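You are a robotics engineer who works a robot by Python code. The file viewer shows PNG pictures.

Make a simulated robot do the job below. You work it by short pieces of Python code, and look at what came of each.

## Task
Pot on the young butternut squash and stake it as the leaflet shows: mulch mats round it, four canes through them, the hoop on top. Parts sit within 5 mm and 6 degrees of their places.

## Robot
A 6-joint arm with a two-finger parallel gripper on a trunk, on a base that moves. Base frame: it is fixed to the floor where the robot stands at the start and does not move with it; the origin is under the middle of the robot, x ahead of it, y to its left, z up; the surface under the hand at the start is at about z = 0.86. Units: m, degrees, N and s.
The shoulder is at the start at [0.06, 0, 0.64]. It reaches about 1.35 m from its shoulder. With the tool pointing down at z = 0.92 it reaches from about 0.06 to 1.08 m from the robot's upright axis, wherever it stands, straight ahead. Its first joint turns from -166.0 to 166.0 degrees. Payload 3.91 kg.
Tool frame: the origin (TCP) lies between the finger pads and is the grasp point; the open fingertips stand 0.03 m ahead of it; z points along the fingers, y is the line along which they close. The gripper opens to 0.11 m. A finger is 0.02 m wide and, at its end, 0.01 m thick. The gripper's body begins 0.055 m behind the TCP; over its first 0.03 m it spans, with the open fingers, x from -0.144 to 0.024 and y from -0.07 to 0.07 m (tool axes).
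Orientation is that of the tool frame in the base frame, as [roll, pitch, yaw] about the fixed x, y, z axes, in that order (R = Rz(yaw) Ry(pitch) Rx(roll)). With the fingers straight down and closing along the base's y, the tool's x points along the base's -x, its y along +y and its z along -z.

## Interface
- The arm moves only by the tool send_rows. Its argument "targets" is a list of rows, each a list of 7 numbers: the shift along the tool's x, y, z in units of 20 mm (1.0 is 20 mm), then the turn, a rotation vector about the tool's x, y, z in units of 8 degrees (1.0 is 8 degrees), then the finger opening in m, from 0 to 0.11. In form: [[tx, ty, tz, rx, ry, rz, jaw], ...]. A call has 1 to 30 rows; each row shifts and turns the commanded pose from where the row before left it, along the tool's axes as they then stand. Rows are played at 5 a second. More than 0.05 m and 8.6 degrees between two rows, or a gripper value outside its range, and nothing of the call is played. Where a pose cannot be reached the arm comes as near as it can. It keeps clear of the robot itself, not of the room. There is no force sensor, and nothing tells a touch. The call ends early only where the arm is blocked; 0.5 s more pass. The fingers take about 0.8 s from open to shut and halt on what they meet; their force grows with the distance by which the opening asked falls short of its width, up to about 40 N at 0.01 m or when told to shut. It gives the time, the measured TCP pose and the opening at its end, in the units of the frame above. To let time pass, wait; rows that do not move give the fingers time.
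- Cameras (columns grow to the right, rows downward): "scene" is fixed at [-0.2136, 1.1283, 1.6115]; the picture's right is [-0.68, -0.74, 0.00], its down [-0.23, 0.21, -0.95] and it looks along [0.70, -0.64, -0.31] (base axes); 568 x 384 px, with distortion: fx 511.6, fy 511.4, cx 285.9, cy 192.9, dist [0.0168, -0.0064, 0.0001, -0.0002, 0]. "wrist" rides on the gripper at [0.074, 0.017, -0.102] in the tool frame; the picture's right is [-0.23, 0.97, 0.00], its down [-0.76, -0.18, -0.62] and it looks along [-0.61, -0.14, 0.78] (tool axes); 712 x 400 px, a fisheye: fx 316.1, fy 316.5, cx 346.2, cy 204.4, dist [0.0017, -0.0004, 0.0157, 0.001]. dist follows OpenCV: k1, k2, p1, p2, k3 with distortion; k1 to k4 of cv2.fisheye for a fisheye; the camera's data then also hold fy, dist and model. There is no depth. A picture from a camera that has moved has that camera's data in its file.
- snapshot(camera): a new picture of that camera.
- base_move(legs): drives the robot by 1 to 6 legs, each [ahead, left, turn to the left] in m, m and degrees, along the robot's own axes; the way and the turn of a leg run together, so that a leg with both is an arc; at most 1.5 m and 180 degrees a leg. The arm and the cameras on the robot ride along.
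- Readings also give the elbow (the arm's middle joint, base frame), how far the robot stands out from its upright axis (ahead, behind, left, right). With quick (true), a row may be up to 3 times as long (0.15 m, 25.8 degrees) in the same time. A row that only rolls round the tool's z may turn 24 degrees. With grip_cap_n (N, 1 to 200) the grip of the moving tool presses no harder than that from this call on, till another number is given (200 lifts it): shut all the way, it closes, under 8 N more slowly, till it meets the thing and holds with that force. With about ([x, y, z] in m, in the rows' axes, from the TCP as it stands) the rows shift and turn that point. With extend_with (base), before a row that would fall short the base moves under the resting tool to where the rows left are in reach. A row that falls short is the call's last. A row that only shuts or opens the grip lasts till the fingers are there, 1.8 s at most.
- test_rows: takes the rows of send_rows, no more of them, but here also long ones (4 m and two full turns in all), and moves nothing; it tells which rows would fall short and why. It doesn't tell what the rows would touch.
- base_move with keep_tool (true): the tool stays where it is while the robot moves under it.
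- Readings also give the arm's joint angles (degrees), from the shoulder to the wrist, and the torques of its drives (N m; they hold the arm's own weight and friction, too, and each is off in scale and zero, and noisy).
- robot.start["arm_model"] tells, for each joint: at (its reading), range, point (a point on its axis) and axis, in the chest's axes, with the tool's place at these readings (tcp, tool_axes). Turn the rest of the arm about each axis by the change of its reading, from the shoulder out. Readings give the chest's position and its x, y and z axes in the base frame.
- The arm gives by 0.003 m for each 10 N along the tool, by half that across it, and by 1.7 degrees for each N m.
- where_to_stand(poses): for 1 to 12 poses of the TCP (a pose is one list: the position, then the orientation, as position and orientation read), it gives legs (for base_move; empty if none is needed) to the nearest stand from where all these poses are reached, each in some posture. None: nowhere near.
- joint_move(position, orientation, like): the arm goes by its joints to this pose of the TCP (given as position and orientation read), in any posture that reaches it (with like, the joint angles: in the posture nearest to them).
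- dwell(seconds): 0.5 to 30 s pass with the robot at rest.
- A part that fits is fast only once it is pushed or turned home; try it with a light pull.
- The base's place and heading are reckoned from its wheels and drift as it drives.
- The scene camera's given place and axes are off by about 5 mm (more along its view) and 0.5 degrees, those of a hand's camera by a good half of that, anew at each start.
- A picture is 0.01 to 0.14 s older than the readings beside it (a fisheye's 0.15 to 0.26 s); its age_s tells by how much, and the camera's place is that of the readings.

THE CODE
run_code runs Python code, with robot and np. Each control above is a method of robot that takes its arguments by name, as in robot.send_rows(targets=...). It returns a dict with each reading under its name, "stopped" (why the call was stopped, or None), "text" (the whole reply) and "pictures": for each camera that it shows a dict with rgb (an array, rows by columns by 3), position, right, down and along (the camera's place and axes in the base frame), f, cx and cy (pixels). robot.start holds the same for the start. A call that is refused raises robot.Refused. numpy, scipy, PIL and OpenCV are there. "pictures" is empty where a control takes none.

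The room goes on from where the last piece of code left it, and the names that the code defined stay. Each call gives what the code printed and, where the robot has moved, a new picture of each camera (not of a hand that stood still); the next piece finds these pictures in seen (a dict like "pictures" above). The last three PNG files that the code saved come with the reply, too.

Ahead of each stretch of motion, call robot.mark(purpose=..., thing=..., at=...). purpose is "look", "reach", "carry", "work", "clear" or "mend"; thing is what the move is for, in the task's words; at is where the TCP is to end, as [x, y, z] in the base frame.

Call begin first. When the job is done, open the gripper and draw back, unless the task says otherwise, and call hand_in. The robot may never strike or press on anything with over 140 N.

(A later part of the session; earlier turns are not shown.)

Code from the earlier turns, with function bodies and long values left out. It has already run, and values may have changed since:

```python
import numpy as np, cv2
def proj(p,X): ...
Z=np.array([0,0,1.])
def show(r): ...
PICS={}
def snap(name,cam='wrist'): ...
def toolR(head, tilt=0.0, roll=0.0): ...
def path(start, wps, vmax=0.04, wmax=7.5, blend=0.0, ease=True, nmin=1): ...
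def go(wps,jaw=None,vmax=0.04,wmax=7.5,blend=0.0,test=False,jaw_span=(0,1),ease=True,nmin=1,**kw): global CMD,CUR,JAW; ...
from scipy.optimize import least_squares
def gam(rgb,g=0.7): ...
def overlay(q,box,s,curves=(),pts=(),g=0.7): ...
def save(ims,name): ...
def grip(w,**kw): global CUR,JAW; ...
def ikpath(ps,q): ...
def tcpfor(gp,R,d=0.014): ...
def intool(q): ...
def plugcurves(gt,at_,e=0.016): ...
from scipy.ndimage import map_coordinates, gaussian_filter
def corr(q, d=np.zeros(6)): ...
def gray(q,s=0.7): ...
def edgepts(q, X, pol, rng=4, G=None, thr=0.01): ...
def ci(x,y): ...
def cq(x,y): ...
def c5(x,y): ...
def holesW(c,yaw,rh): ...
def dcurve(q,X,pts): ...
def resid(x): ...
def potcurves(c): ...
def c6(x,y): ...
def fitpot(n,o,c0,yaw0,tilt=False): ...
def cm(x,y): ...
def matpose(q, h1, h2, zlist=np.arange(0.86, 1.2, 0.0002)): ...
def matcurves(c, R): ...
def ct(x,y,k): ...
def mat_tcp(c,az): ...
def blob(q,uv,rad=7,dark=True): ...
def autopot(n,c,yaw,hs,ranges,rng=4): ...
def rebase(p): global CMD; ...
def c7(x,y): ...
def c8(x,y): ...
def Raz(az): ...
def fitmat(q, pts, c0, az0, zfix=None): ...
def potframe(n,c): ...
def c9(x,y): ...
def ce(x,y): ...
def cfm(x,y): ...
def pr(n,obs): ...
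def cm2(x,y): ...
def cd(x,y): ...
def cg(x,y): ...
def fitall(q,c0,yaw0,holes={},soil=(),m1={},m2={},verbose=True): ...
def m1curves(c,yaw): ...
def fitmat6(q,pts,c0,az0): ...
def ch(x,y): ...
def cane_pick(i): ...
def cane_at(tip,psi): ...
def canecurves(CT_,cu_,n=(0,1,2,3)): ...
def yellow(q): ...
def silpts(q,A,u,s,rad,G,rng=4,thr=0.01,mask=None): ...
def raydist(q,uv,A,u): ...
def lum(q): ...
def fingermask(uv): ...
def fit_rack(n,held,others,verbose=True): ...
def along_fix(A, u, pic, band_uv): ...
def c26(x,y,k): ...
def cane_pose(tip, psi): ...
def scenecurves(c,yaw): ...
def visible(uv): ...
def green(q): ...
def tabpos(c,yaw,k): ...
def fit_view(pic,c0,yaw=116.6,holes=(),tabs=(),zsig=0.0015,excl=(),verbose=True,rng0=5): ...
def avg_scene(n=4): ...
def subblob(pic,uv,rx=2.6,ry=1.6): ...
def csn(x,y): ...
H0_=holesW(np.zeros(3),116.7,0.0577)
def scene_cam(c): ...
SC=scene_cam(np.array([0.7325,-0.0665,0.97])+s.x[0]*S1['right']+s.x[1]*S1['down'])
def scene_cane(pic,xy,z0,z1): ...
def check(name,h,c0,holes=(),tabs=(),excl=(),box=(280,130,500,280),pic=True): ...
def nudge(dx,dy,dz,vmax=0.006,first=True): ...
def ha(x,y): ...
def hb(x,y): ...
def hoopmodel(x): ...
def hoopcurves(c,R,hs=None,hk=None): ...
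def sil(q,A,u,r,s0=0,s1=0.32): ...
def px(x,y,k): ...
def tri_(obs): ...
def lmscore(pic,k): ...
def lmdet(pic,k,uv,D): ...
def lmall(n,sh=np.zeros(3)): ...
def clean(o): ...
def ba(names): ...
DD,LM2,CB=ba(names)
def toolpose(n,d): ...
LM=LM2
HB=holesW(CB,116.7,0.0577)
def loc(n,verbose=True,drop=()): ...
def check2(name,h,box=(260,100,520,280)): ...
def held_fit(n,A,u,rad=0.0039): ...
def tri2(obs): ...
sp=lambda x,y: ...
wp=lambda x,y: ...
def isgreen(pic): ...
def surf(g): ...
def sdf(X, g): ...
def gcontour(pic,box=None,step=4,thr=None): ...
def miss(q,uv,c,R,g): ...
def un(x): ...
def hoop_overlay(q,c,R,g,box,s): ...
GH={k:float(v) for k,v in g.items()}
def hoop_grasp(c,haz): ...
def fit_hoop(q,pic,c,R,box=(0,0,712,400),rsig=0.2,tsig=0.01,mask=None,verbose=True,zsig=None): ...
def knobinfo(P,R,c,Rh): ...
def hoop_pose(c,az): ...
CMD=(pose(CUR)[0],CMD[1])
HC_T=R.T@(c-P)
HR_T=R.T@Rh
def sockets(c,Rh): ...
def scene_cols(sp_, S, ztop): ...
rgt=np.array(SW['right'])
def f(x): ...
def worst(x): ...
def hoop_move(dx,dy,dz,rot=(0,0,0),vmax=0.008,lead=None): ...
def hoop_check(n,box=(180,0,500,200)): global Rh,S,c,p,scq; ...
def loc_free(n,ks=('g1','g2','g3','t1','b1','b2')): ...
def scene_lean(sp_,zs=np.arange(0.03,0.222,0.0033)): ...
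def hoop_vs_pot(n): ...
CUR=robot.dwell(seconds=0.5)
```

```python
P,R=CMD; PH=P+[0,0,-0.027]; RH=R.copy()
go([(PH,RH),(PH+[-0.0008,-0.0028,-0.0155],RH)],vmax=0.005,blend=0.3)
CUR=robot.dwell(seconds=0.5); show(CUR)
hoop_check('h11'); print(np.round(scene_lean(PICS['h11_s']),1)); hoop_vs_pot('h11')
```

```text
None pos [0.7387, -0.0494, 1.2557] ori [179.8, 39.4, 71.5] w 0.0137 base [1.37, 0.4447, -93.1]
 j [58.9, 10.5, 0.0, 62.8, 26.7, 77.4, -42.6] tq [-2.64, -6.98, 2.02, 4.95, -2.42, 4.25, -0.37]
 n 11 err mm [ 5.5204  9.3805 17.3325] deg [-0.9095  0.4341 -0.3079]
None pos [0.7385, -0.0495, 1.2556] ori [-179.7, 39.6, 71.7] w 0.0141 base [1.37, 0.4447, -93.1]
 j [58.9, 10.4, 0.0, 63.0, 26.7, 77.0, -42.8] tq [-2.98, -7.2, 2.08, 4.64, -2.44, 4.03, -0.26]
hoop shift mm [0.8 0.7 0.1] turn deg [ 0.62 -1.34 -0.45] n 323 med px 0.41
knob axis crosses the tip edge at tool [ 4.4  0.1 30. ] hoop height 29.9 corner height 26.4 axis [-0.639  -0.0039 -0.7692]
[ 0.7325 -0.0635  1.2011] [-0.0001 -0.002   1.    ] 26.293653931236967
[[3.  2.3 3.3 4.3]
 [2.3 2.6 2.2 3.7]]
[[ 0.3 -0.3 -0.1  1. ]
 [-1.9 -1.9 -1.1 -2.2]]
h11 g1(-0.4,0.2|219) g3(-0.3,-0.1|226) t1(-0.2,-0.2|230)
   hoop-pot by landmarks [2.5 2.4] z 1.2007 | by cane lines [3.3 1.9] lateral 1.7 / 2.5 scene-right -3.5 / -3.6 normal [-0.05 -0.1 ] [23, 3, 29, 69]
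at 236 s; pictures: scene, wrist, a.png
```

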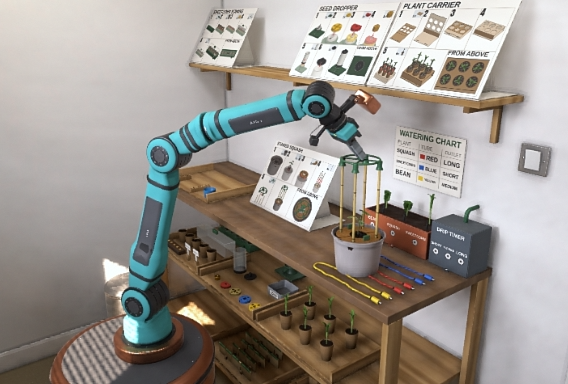

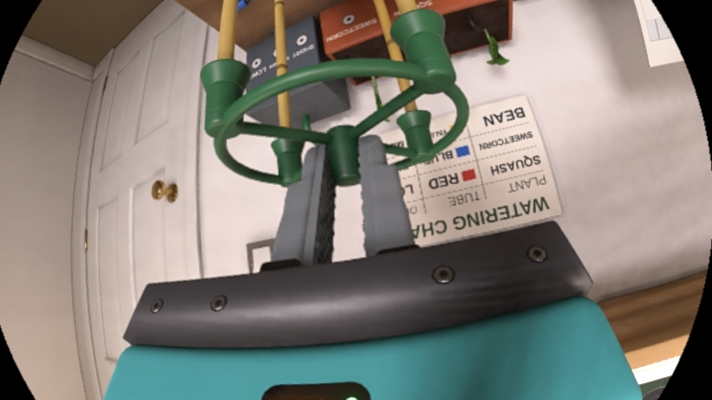

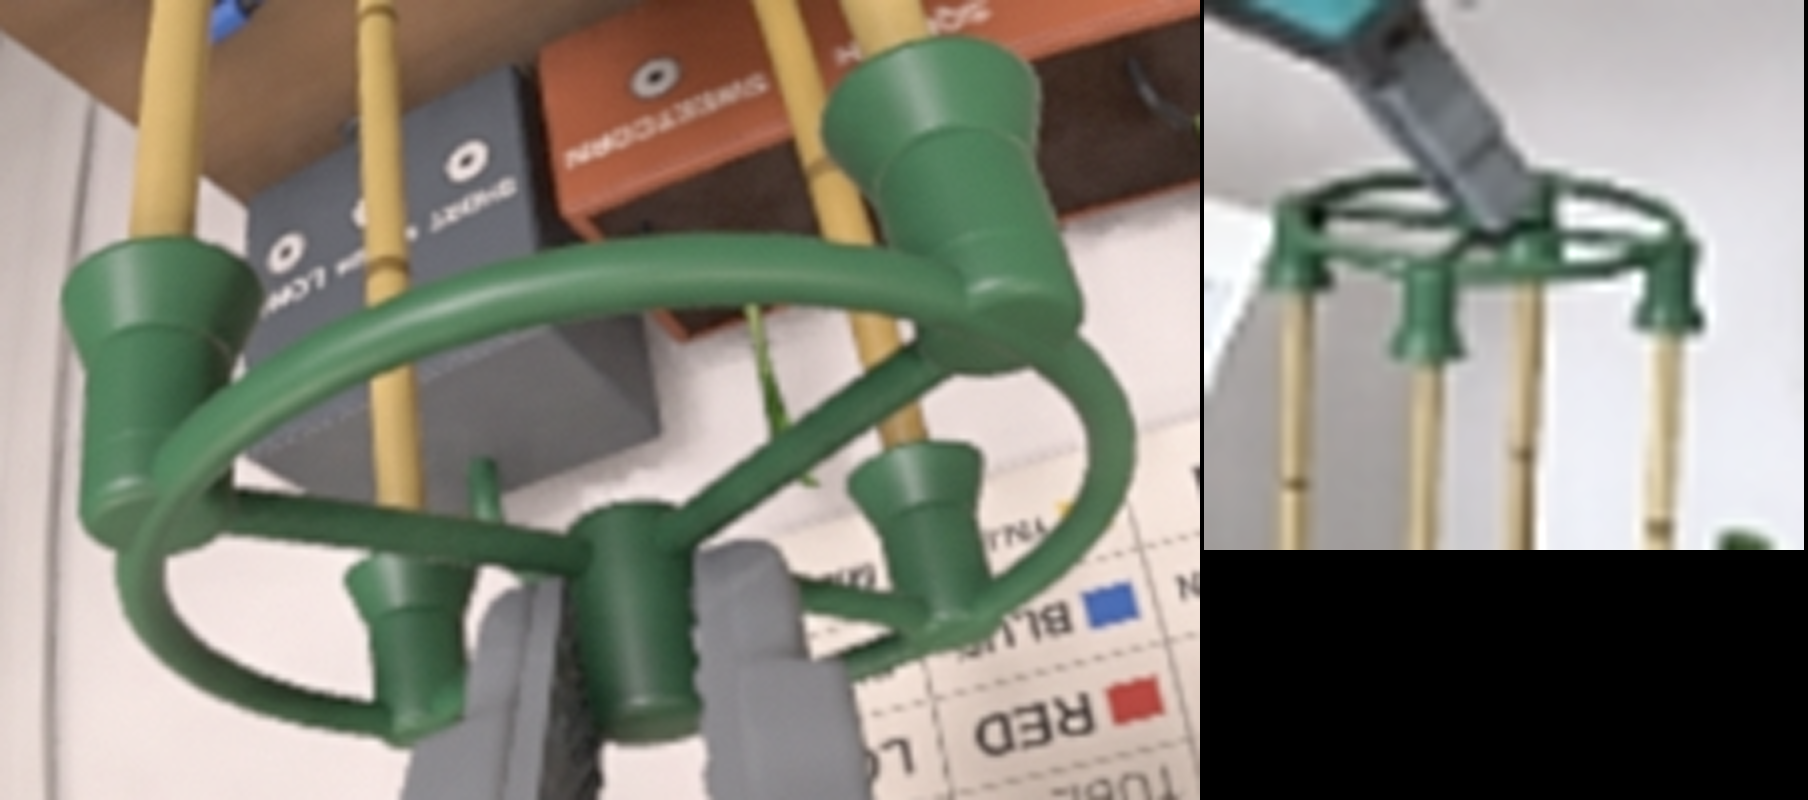

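```python
robot.mark(purpose='work',thing='hoop, light pull to try the fit',at=[0.736,-0.052,1.259])
go([(PH,RH),(PH+[0,0,0.0035],RH)],vmax=0.005,blend=0.3)
CUR=robot.dwell(seconds=0.5); show(CUR)
hoop_check('h12'); print(np.round(scene_lean(PICS['h12_s']),1)); hoop_vs_pot('h12')
ims=[cv2.resize(gam(PICS[n]['rgb'],0.8)[0:130,260:420],None,fx=5,fy=5,interpolation=cv2.INTER_CUBIC) for n in('h7','h12')]
save(ims,'a.png')
save([overlay(PICS[n+'_s'],(330,145,395,255),9,g=0.9) for n in('h11','h12')],'c.png')
```

```text
None pos [0.7362, -0.0512, 1.2609] ori [179.9, 38.2, 71.5] w 0.0138 base [1.37, 0.4447, -93.1]
 j [58.8, 11.2, 0.0, 60.9, 25.8, 79.2, -41.9] tq [-2.43, -34.1, 2.86, -18.2, 0.39, -0.62, -0.21]
 n 6 err mm [2.2204 4.7805 3.5325] deg [ 0.2543  0.1309 -0.3686]
None pos [0.7362, -0.0512, 1.2611] ori [179.9, 38.2, 71.5] w 0.0137 base [1.37, 0.4447, -93.1]
 j [58.8, 11.2, 0.0, 60.9, 25.8, 79.2, -41.9] tq [-2.99, -34.45, 1.89, -18.45, 0.32, -0.77, -0.26]
hoop shift mm [0.8 0.4 0.2] turn deg [ 0.1  -1.   -0.23] n 320 med px 0.37
knob axis crosses the tip edge at tool [ 4.5  0.1 30. ] hoop height 29.8 corner height 26.3 axis [-0.6309 -0.0062 -0.7759]
[ 0.7311 -0.0655  1.2068] [-0.0125 -0.0143  0.9998] 26.583456283772744
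[[2.4 2.2 3.3 4. ]
 [2.4 3.9 2.6 3.4]]
[[ 1.1  0.1  0.4  1.3]
 [-0.4  0.2  0.8  0.5]]
h12 g1(0.5,0.2|213) g3(0.6,0.3|219) t1(0.7,0.2|225)
   hoop-pot by landmarks [0.5 1.4] z 1.2062 | by cane lines [1.4 1.4] lateral 0.1 / 0.9 scene-right -1.4 / -2.0 normal [-0.72 -0.85] [22, 3, 31, 70]
at 238 s; pictures: scene, wrist, a.png, c.png
```

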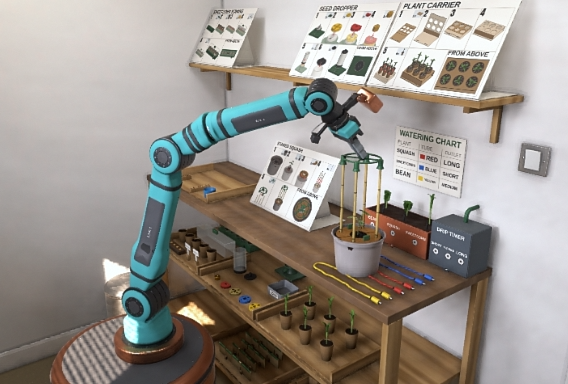

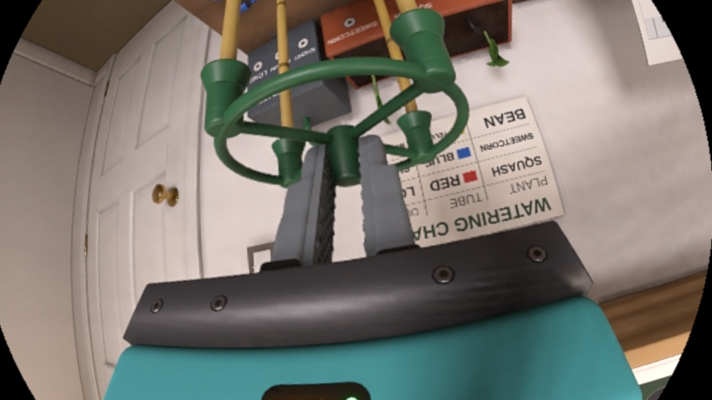

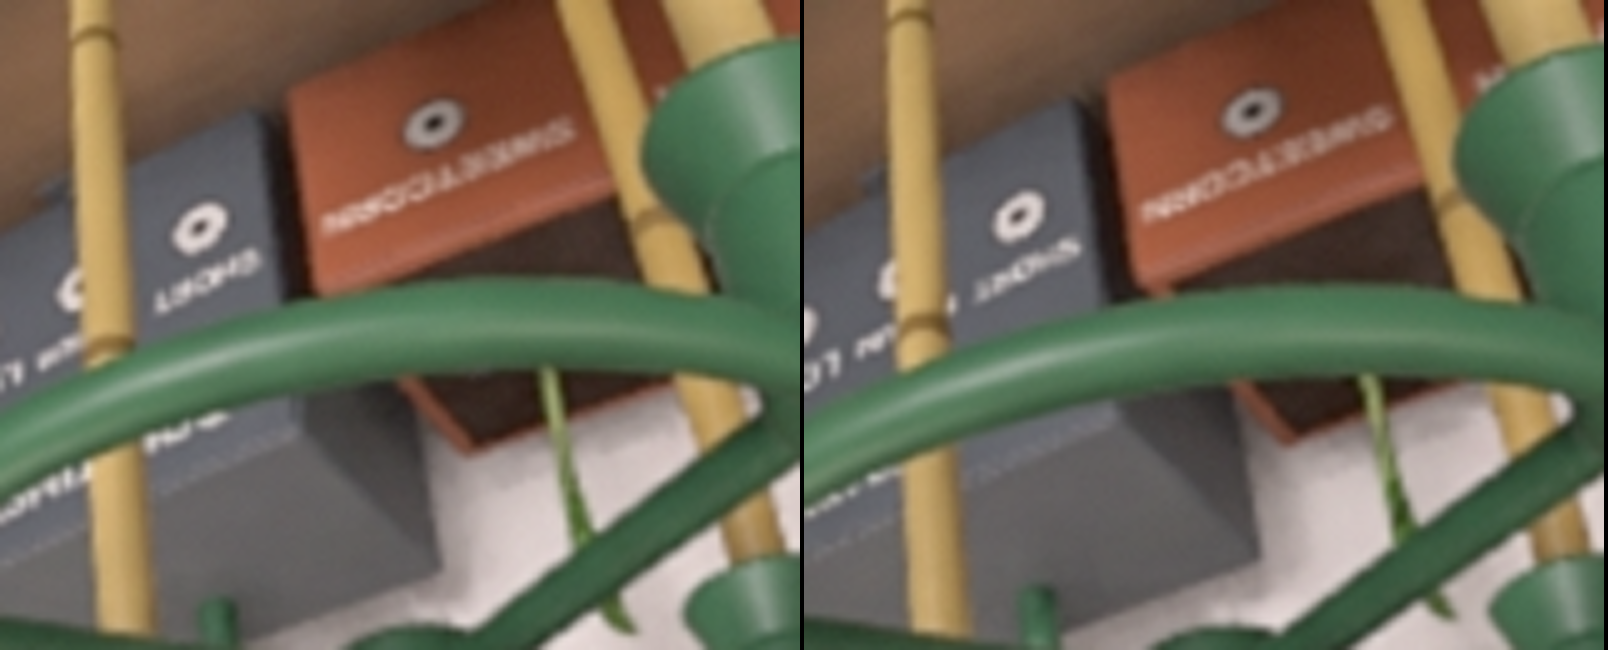

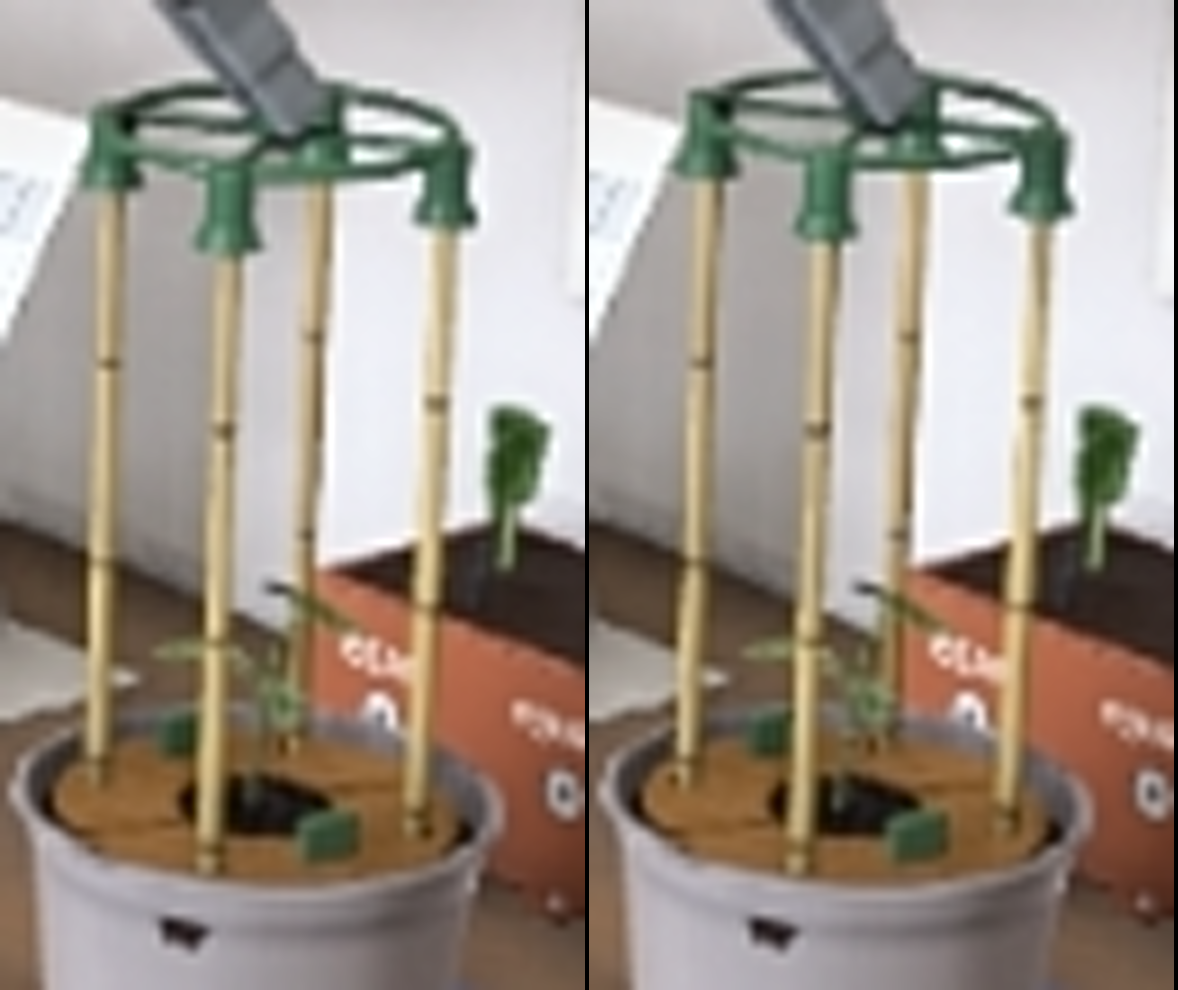

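```python
robot.mark(purpose='carry',thing='hoop',at=[0.736,-0.052,1.255])
hoop_move(-0.6,-0.9,-6,rot=(-0.6,0.55,0.1),vmax=0.003)
robot.mark(purpose='clear',thing='hoop',at=[0.79,0.07,1.33])
grip(0.045)
p=snap('h13'); hoop_vs_pot('h13')
s_=avg_scene(3); scq=dict(SC); scq['rgb']=s_['rgb']; PICS['h13_s']=scq; print(np.round(scene_lean(scq),1))
save([overlay(PICS[n+'_s'],(330,145,395,255),9,g=0.9) for n in('h11','h13')],'c.png')
P,R=CMD
wps=[(P-0.05*R[:,2],R),(np.array([0.79,0.07,1.33]),toolR(-112,14))]
ps=path(CMD,wps,0.035,7.5,0.8); print(np.round(ikpath(ps,CUR['joint angles']),1))
```

```text
None pos [0.7363, -0.0506, 1.2573] ori [-179.6, 38.9, 71.8] w 0.0137 base [1.37, 0.4447, -93.1]
 j [58.9, 10.5, 0.0, 62.5, 26.2, 77.8, -42.6] tq [-2.86, -30.23, 1.83, -15.47, 0.07, -0.32, -0.33]
 n 4 err mm [2.4068 5.683  6.1374] deg [ 0.3087  0.1684 -0.4845]
 moved [ 0.1  0.6 -3.8]
None pos [0.7382, -0.0509, 1.254] ori [-179.8, 38.8, 71.7] w 0.0446 base [1.37, 0.4447, -93.1]
 j [58.8, 10.5, 0.0, 62.6, 26.2, 77.7, -42.5] tq [-2.87, -32.89, 1.76, -17.36, 0.38, -0.57, -0.38]
h13 g1(0.6,0.4|211) g3(0.6,0.3|217) t1(0.6,0.2|226)
   hoop-pot by landmarks [0.1 0.5] z 1.2011 | by cane lines [0.2 0.3] lateral -0.0 / 0.1 scene-right -0.5 / -0.3 normal [ 0.04 -0.28] [23, 4, 32, 72]
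[[1.5 0.8 0.8 1.9]
 [0.1 0.4 1.  0.5]]
[[ 58.6  11.3   0.   62.3  26.6  77.3 -42.9   0. ]
 [ 59.1  11.1   0.   61.4  26.7  78.6 -42.8   0. ]
 [ 60.   10.8   0.   59.6  26.5  81.2 -42.5   0. ]
 [ 60.6  10.8   0.   56.8  24.   86.5 -41.    0. ]
 [ 60.9  11.2   0.   53.6  19.7  93.8 -39.2   0. ]
 [ 61.   11.8   0.   50.3  15.4 101.1 -38.2   0. ]
 [ 61.1  12.3   0.   47.8  12.  107.  -37.9   0. ]
 [ 61.1  12.6   0.   46.4  10.  110.2 -37.9   0. ]]
at 240 s; pictures: scene, wrist, c.png
```

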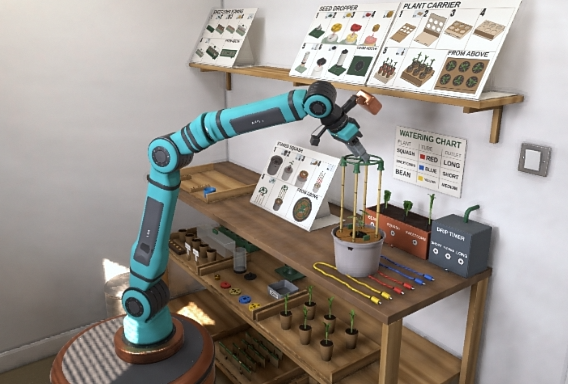

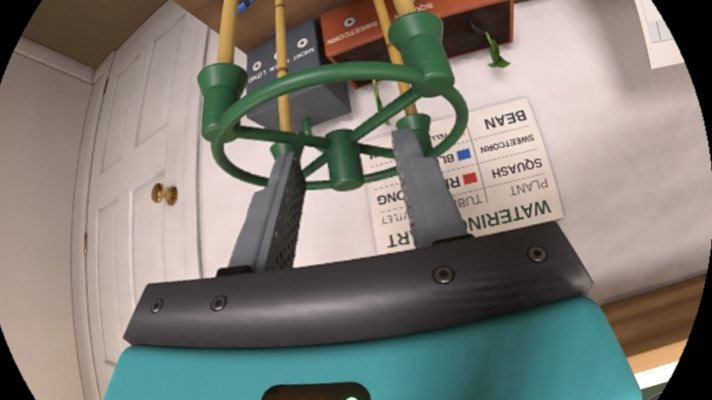

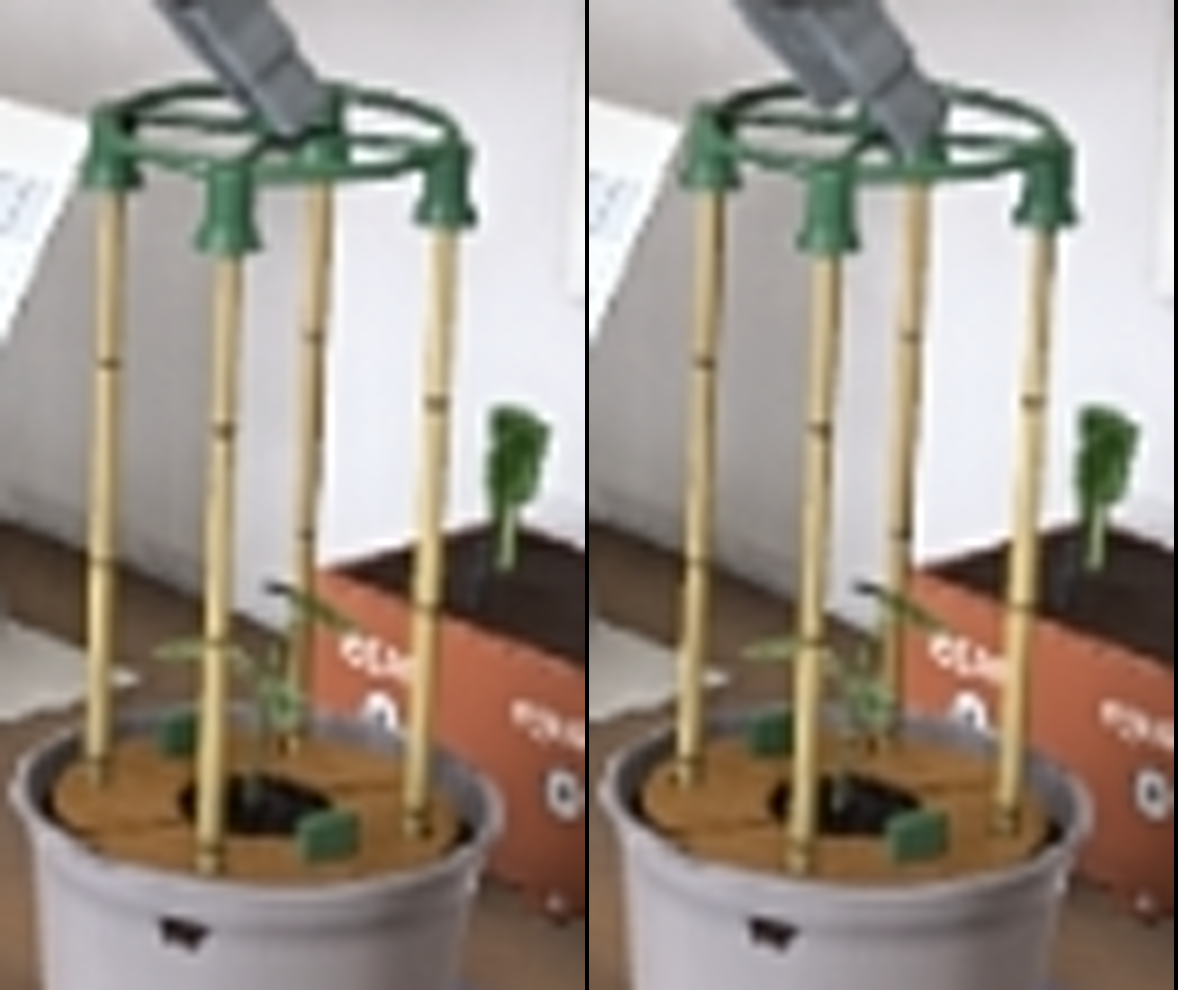

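```python
wps=[(P-0.05*R[:,2],R),(np.array([0.79,0.07,1.33]),toolR(-112,15))]
go(wps,jaw=0.07,jaw_span=(0.4,1),vmax=0.035,blend=0.8)
CUR=robot.dwell(seconds=1.5)
p=snap('end'); q=corr(p)
s_=avg_scene(3); scq=dict(SC); scq['rgb']=s_['rgb']; PICS['end_s']=scq; print(np.round(scene_lean(scq),1))
save([cv2.resize(gam(p['rgb'],0.75)[0:220,180:480],None,fx=4,fy=4,interpolation=cv2.INTER_CUBIC),overlay(scq,(325,145,400,285),7,g=0.9)],'a.png')
```

```text
None pos [0.7943, 0.0751, 1.3346] ori [-179.9, 15.3, 67.9] w 0.0703 base [1.37, 0.4447, -93.1]
 j [61.8, 11.5, 0.0, 47.3, 10.9, 109.3, -38.1] tq [-4.05, -31.45, 2.27, -15.05, 0.1, -0.31, -0.19]
 n 7 err mm [4.3 5.1 4.6] deg [-0.2418  0.2021 -0.1261]
[[1.5 0.6 0.6 1.8]
 [0.4 1.2 1.5 0.7]]
at 243 s; pictures: scene, wrist, a.png
```

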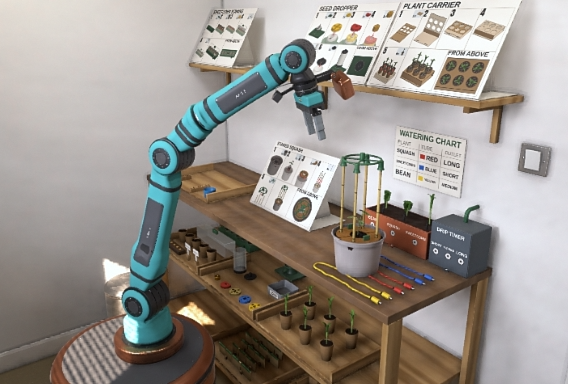

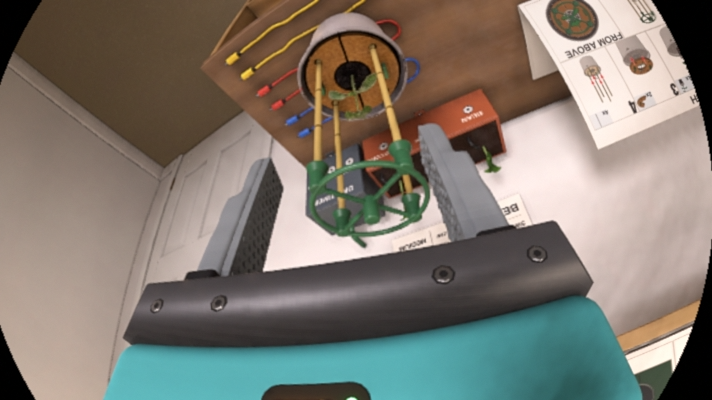

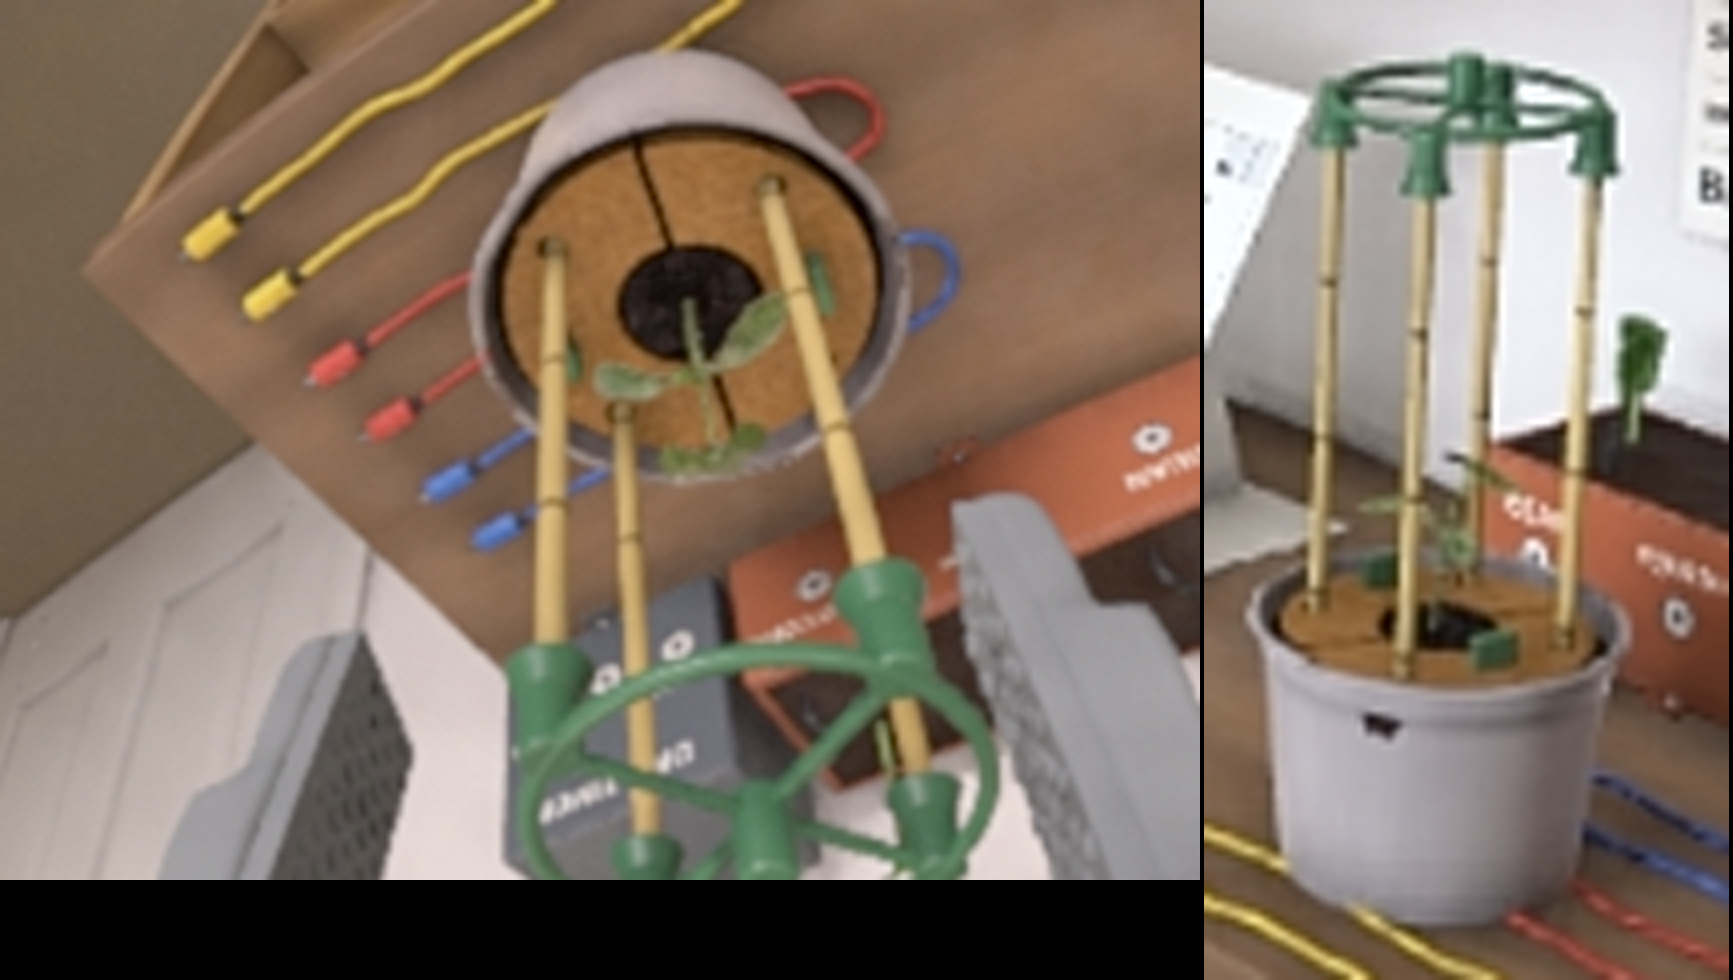

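```python
for t in (10,20):
    CUR=robot.dwell(seconds=t); s_=avg_scene(3); scq=dict(SC); scq['rgb']=s_['rgb']; print(t,np.round(scene_lean(scq),1).tolist())
PICS['end2_s']=scq
p=snap('end2'); q=corr(p)
c,Rh=fit_hoop(q,p,np.array([0.73,-0.066,1.2011]),Raz(26.7),mask=fingermask,rsig=1,box=(295,135,440,245)); print('hoop',c,np.degrees(Rh[:2,2]),np.degrees(np.arctan2(Rh[1,0],Rh[0,0])))
cp=fit_view(p,CB,zsig=0.004,excl=[np.array([315,105,14.]),np.array([337,112,10.]),np.array([387,100,14.]),np.array([358,113,18.])])
print('hoop - pot mm',np.round((c-cp)*1000,1))
Hh=holesW(cp,116.7,0.0577)
im=overlay(q,(285,5,420,135),8,scenecurves(cp,116.7)+[np.array([Hh[h]+Z*z for z in np.linspace(0.008,0.23,20)]) for h in range(4)],g=0.65)
im2=hoop_overlay(q,c,Rh,GH,(295,130,440,250),5)
save([im,im2],'a.png')
```

```text
10 [[1.5, 0.6, 0.6, 1.8], [0.4, 1.2, 1.5, 0.7]]
20 [[1.5, 0.7, 0.5, 1.8], [0.4, 1.1, 1.6, 0.7]]
hoop shift mm [ 0.3 -0.  -0.4] turn deg [ 0.33 -0.25 -1.  ] n 44 med px 0.17
hoop [ 0.7303 -0.066   1.2007] [-0.0737 -0.4079] 25.698646842272648
pot [ 0.7322 -0.0637  0.9737] n [60, 45] rms 0.14 last [0.3]
hoop - pot mm [ -1.9  -2.3 227. ]
at 273 s; pictures: scene, wrist, a.png
```

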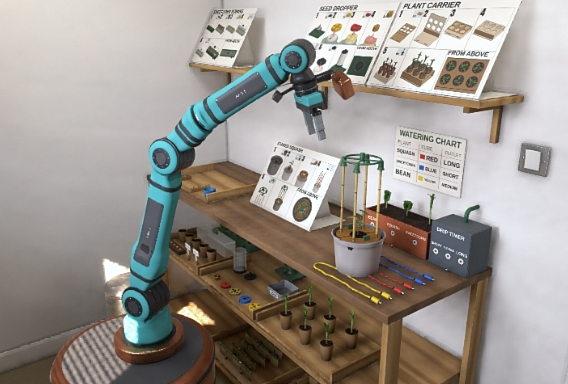

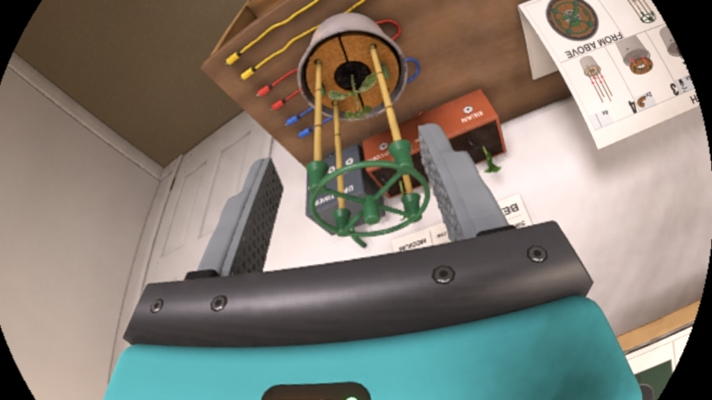

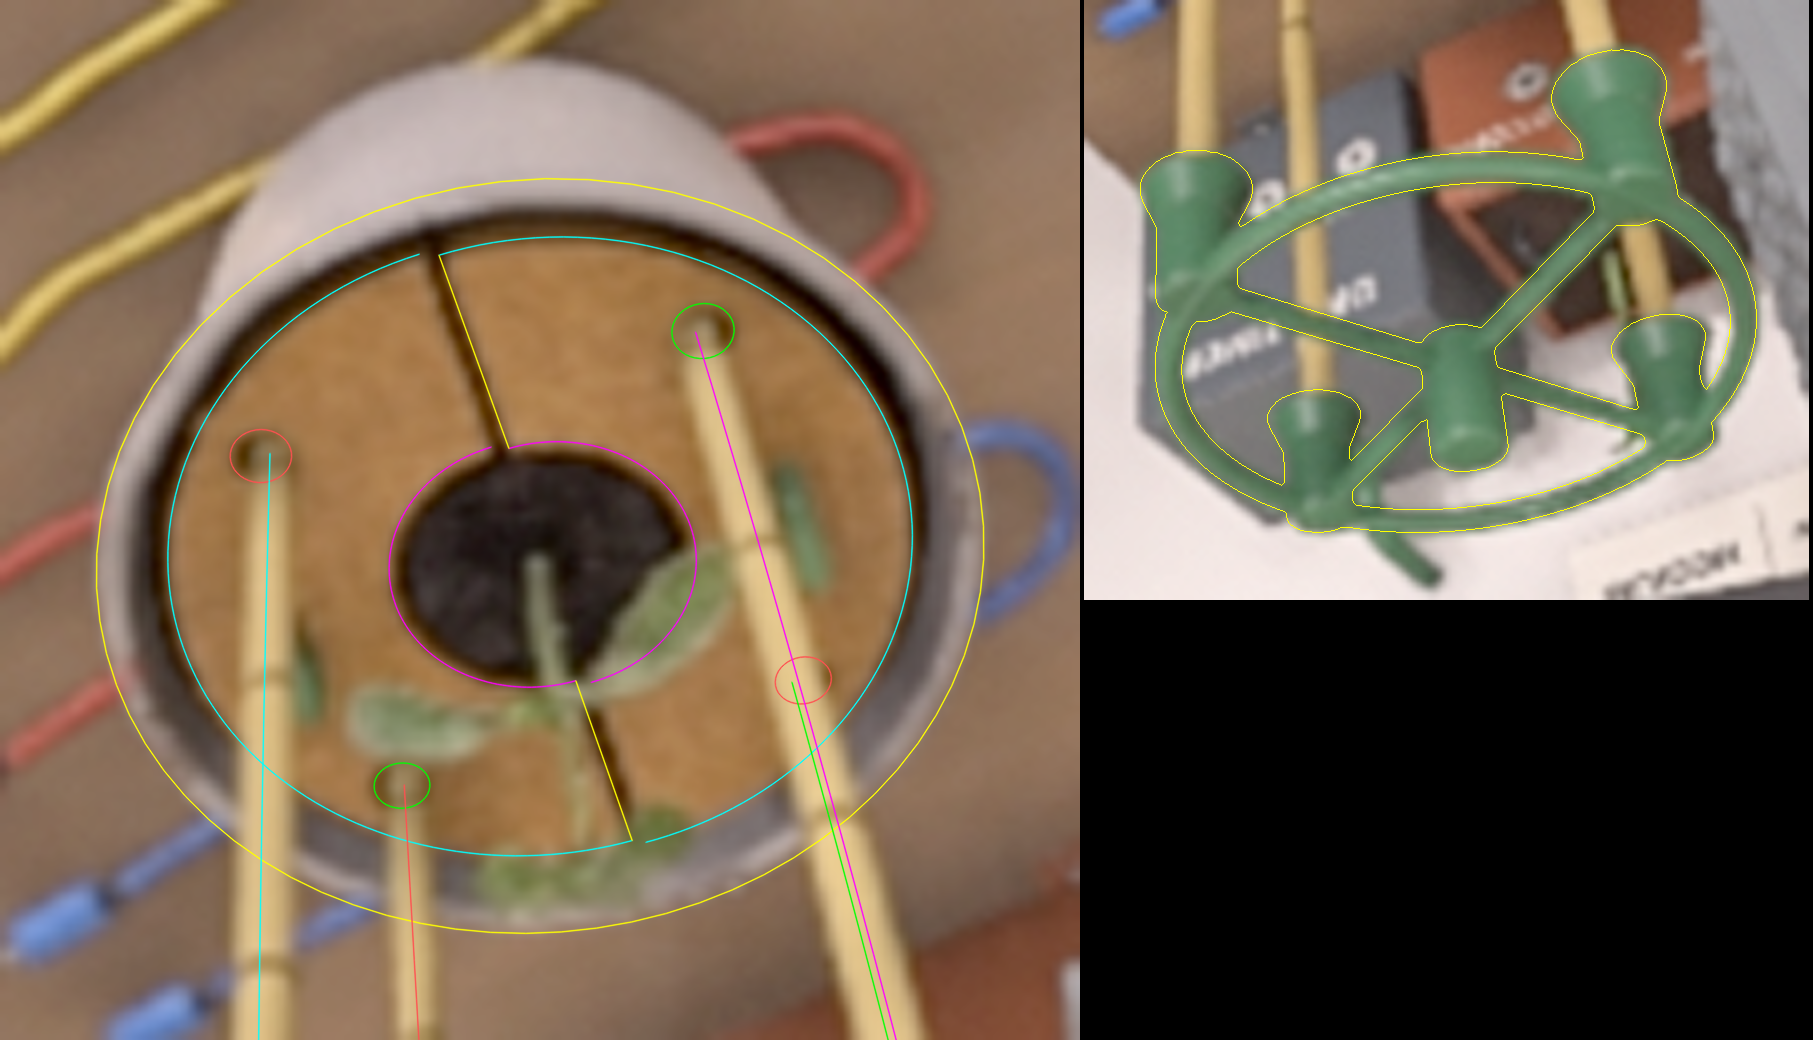

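Request:
hand_in()

```text
Handed in.
```

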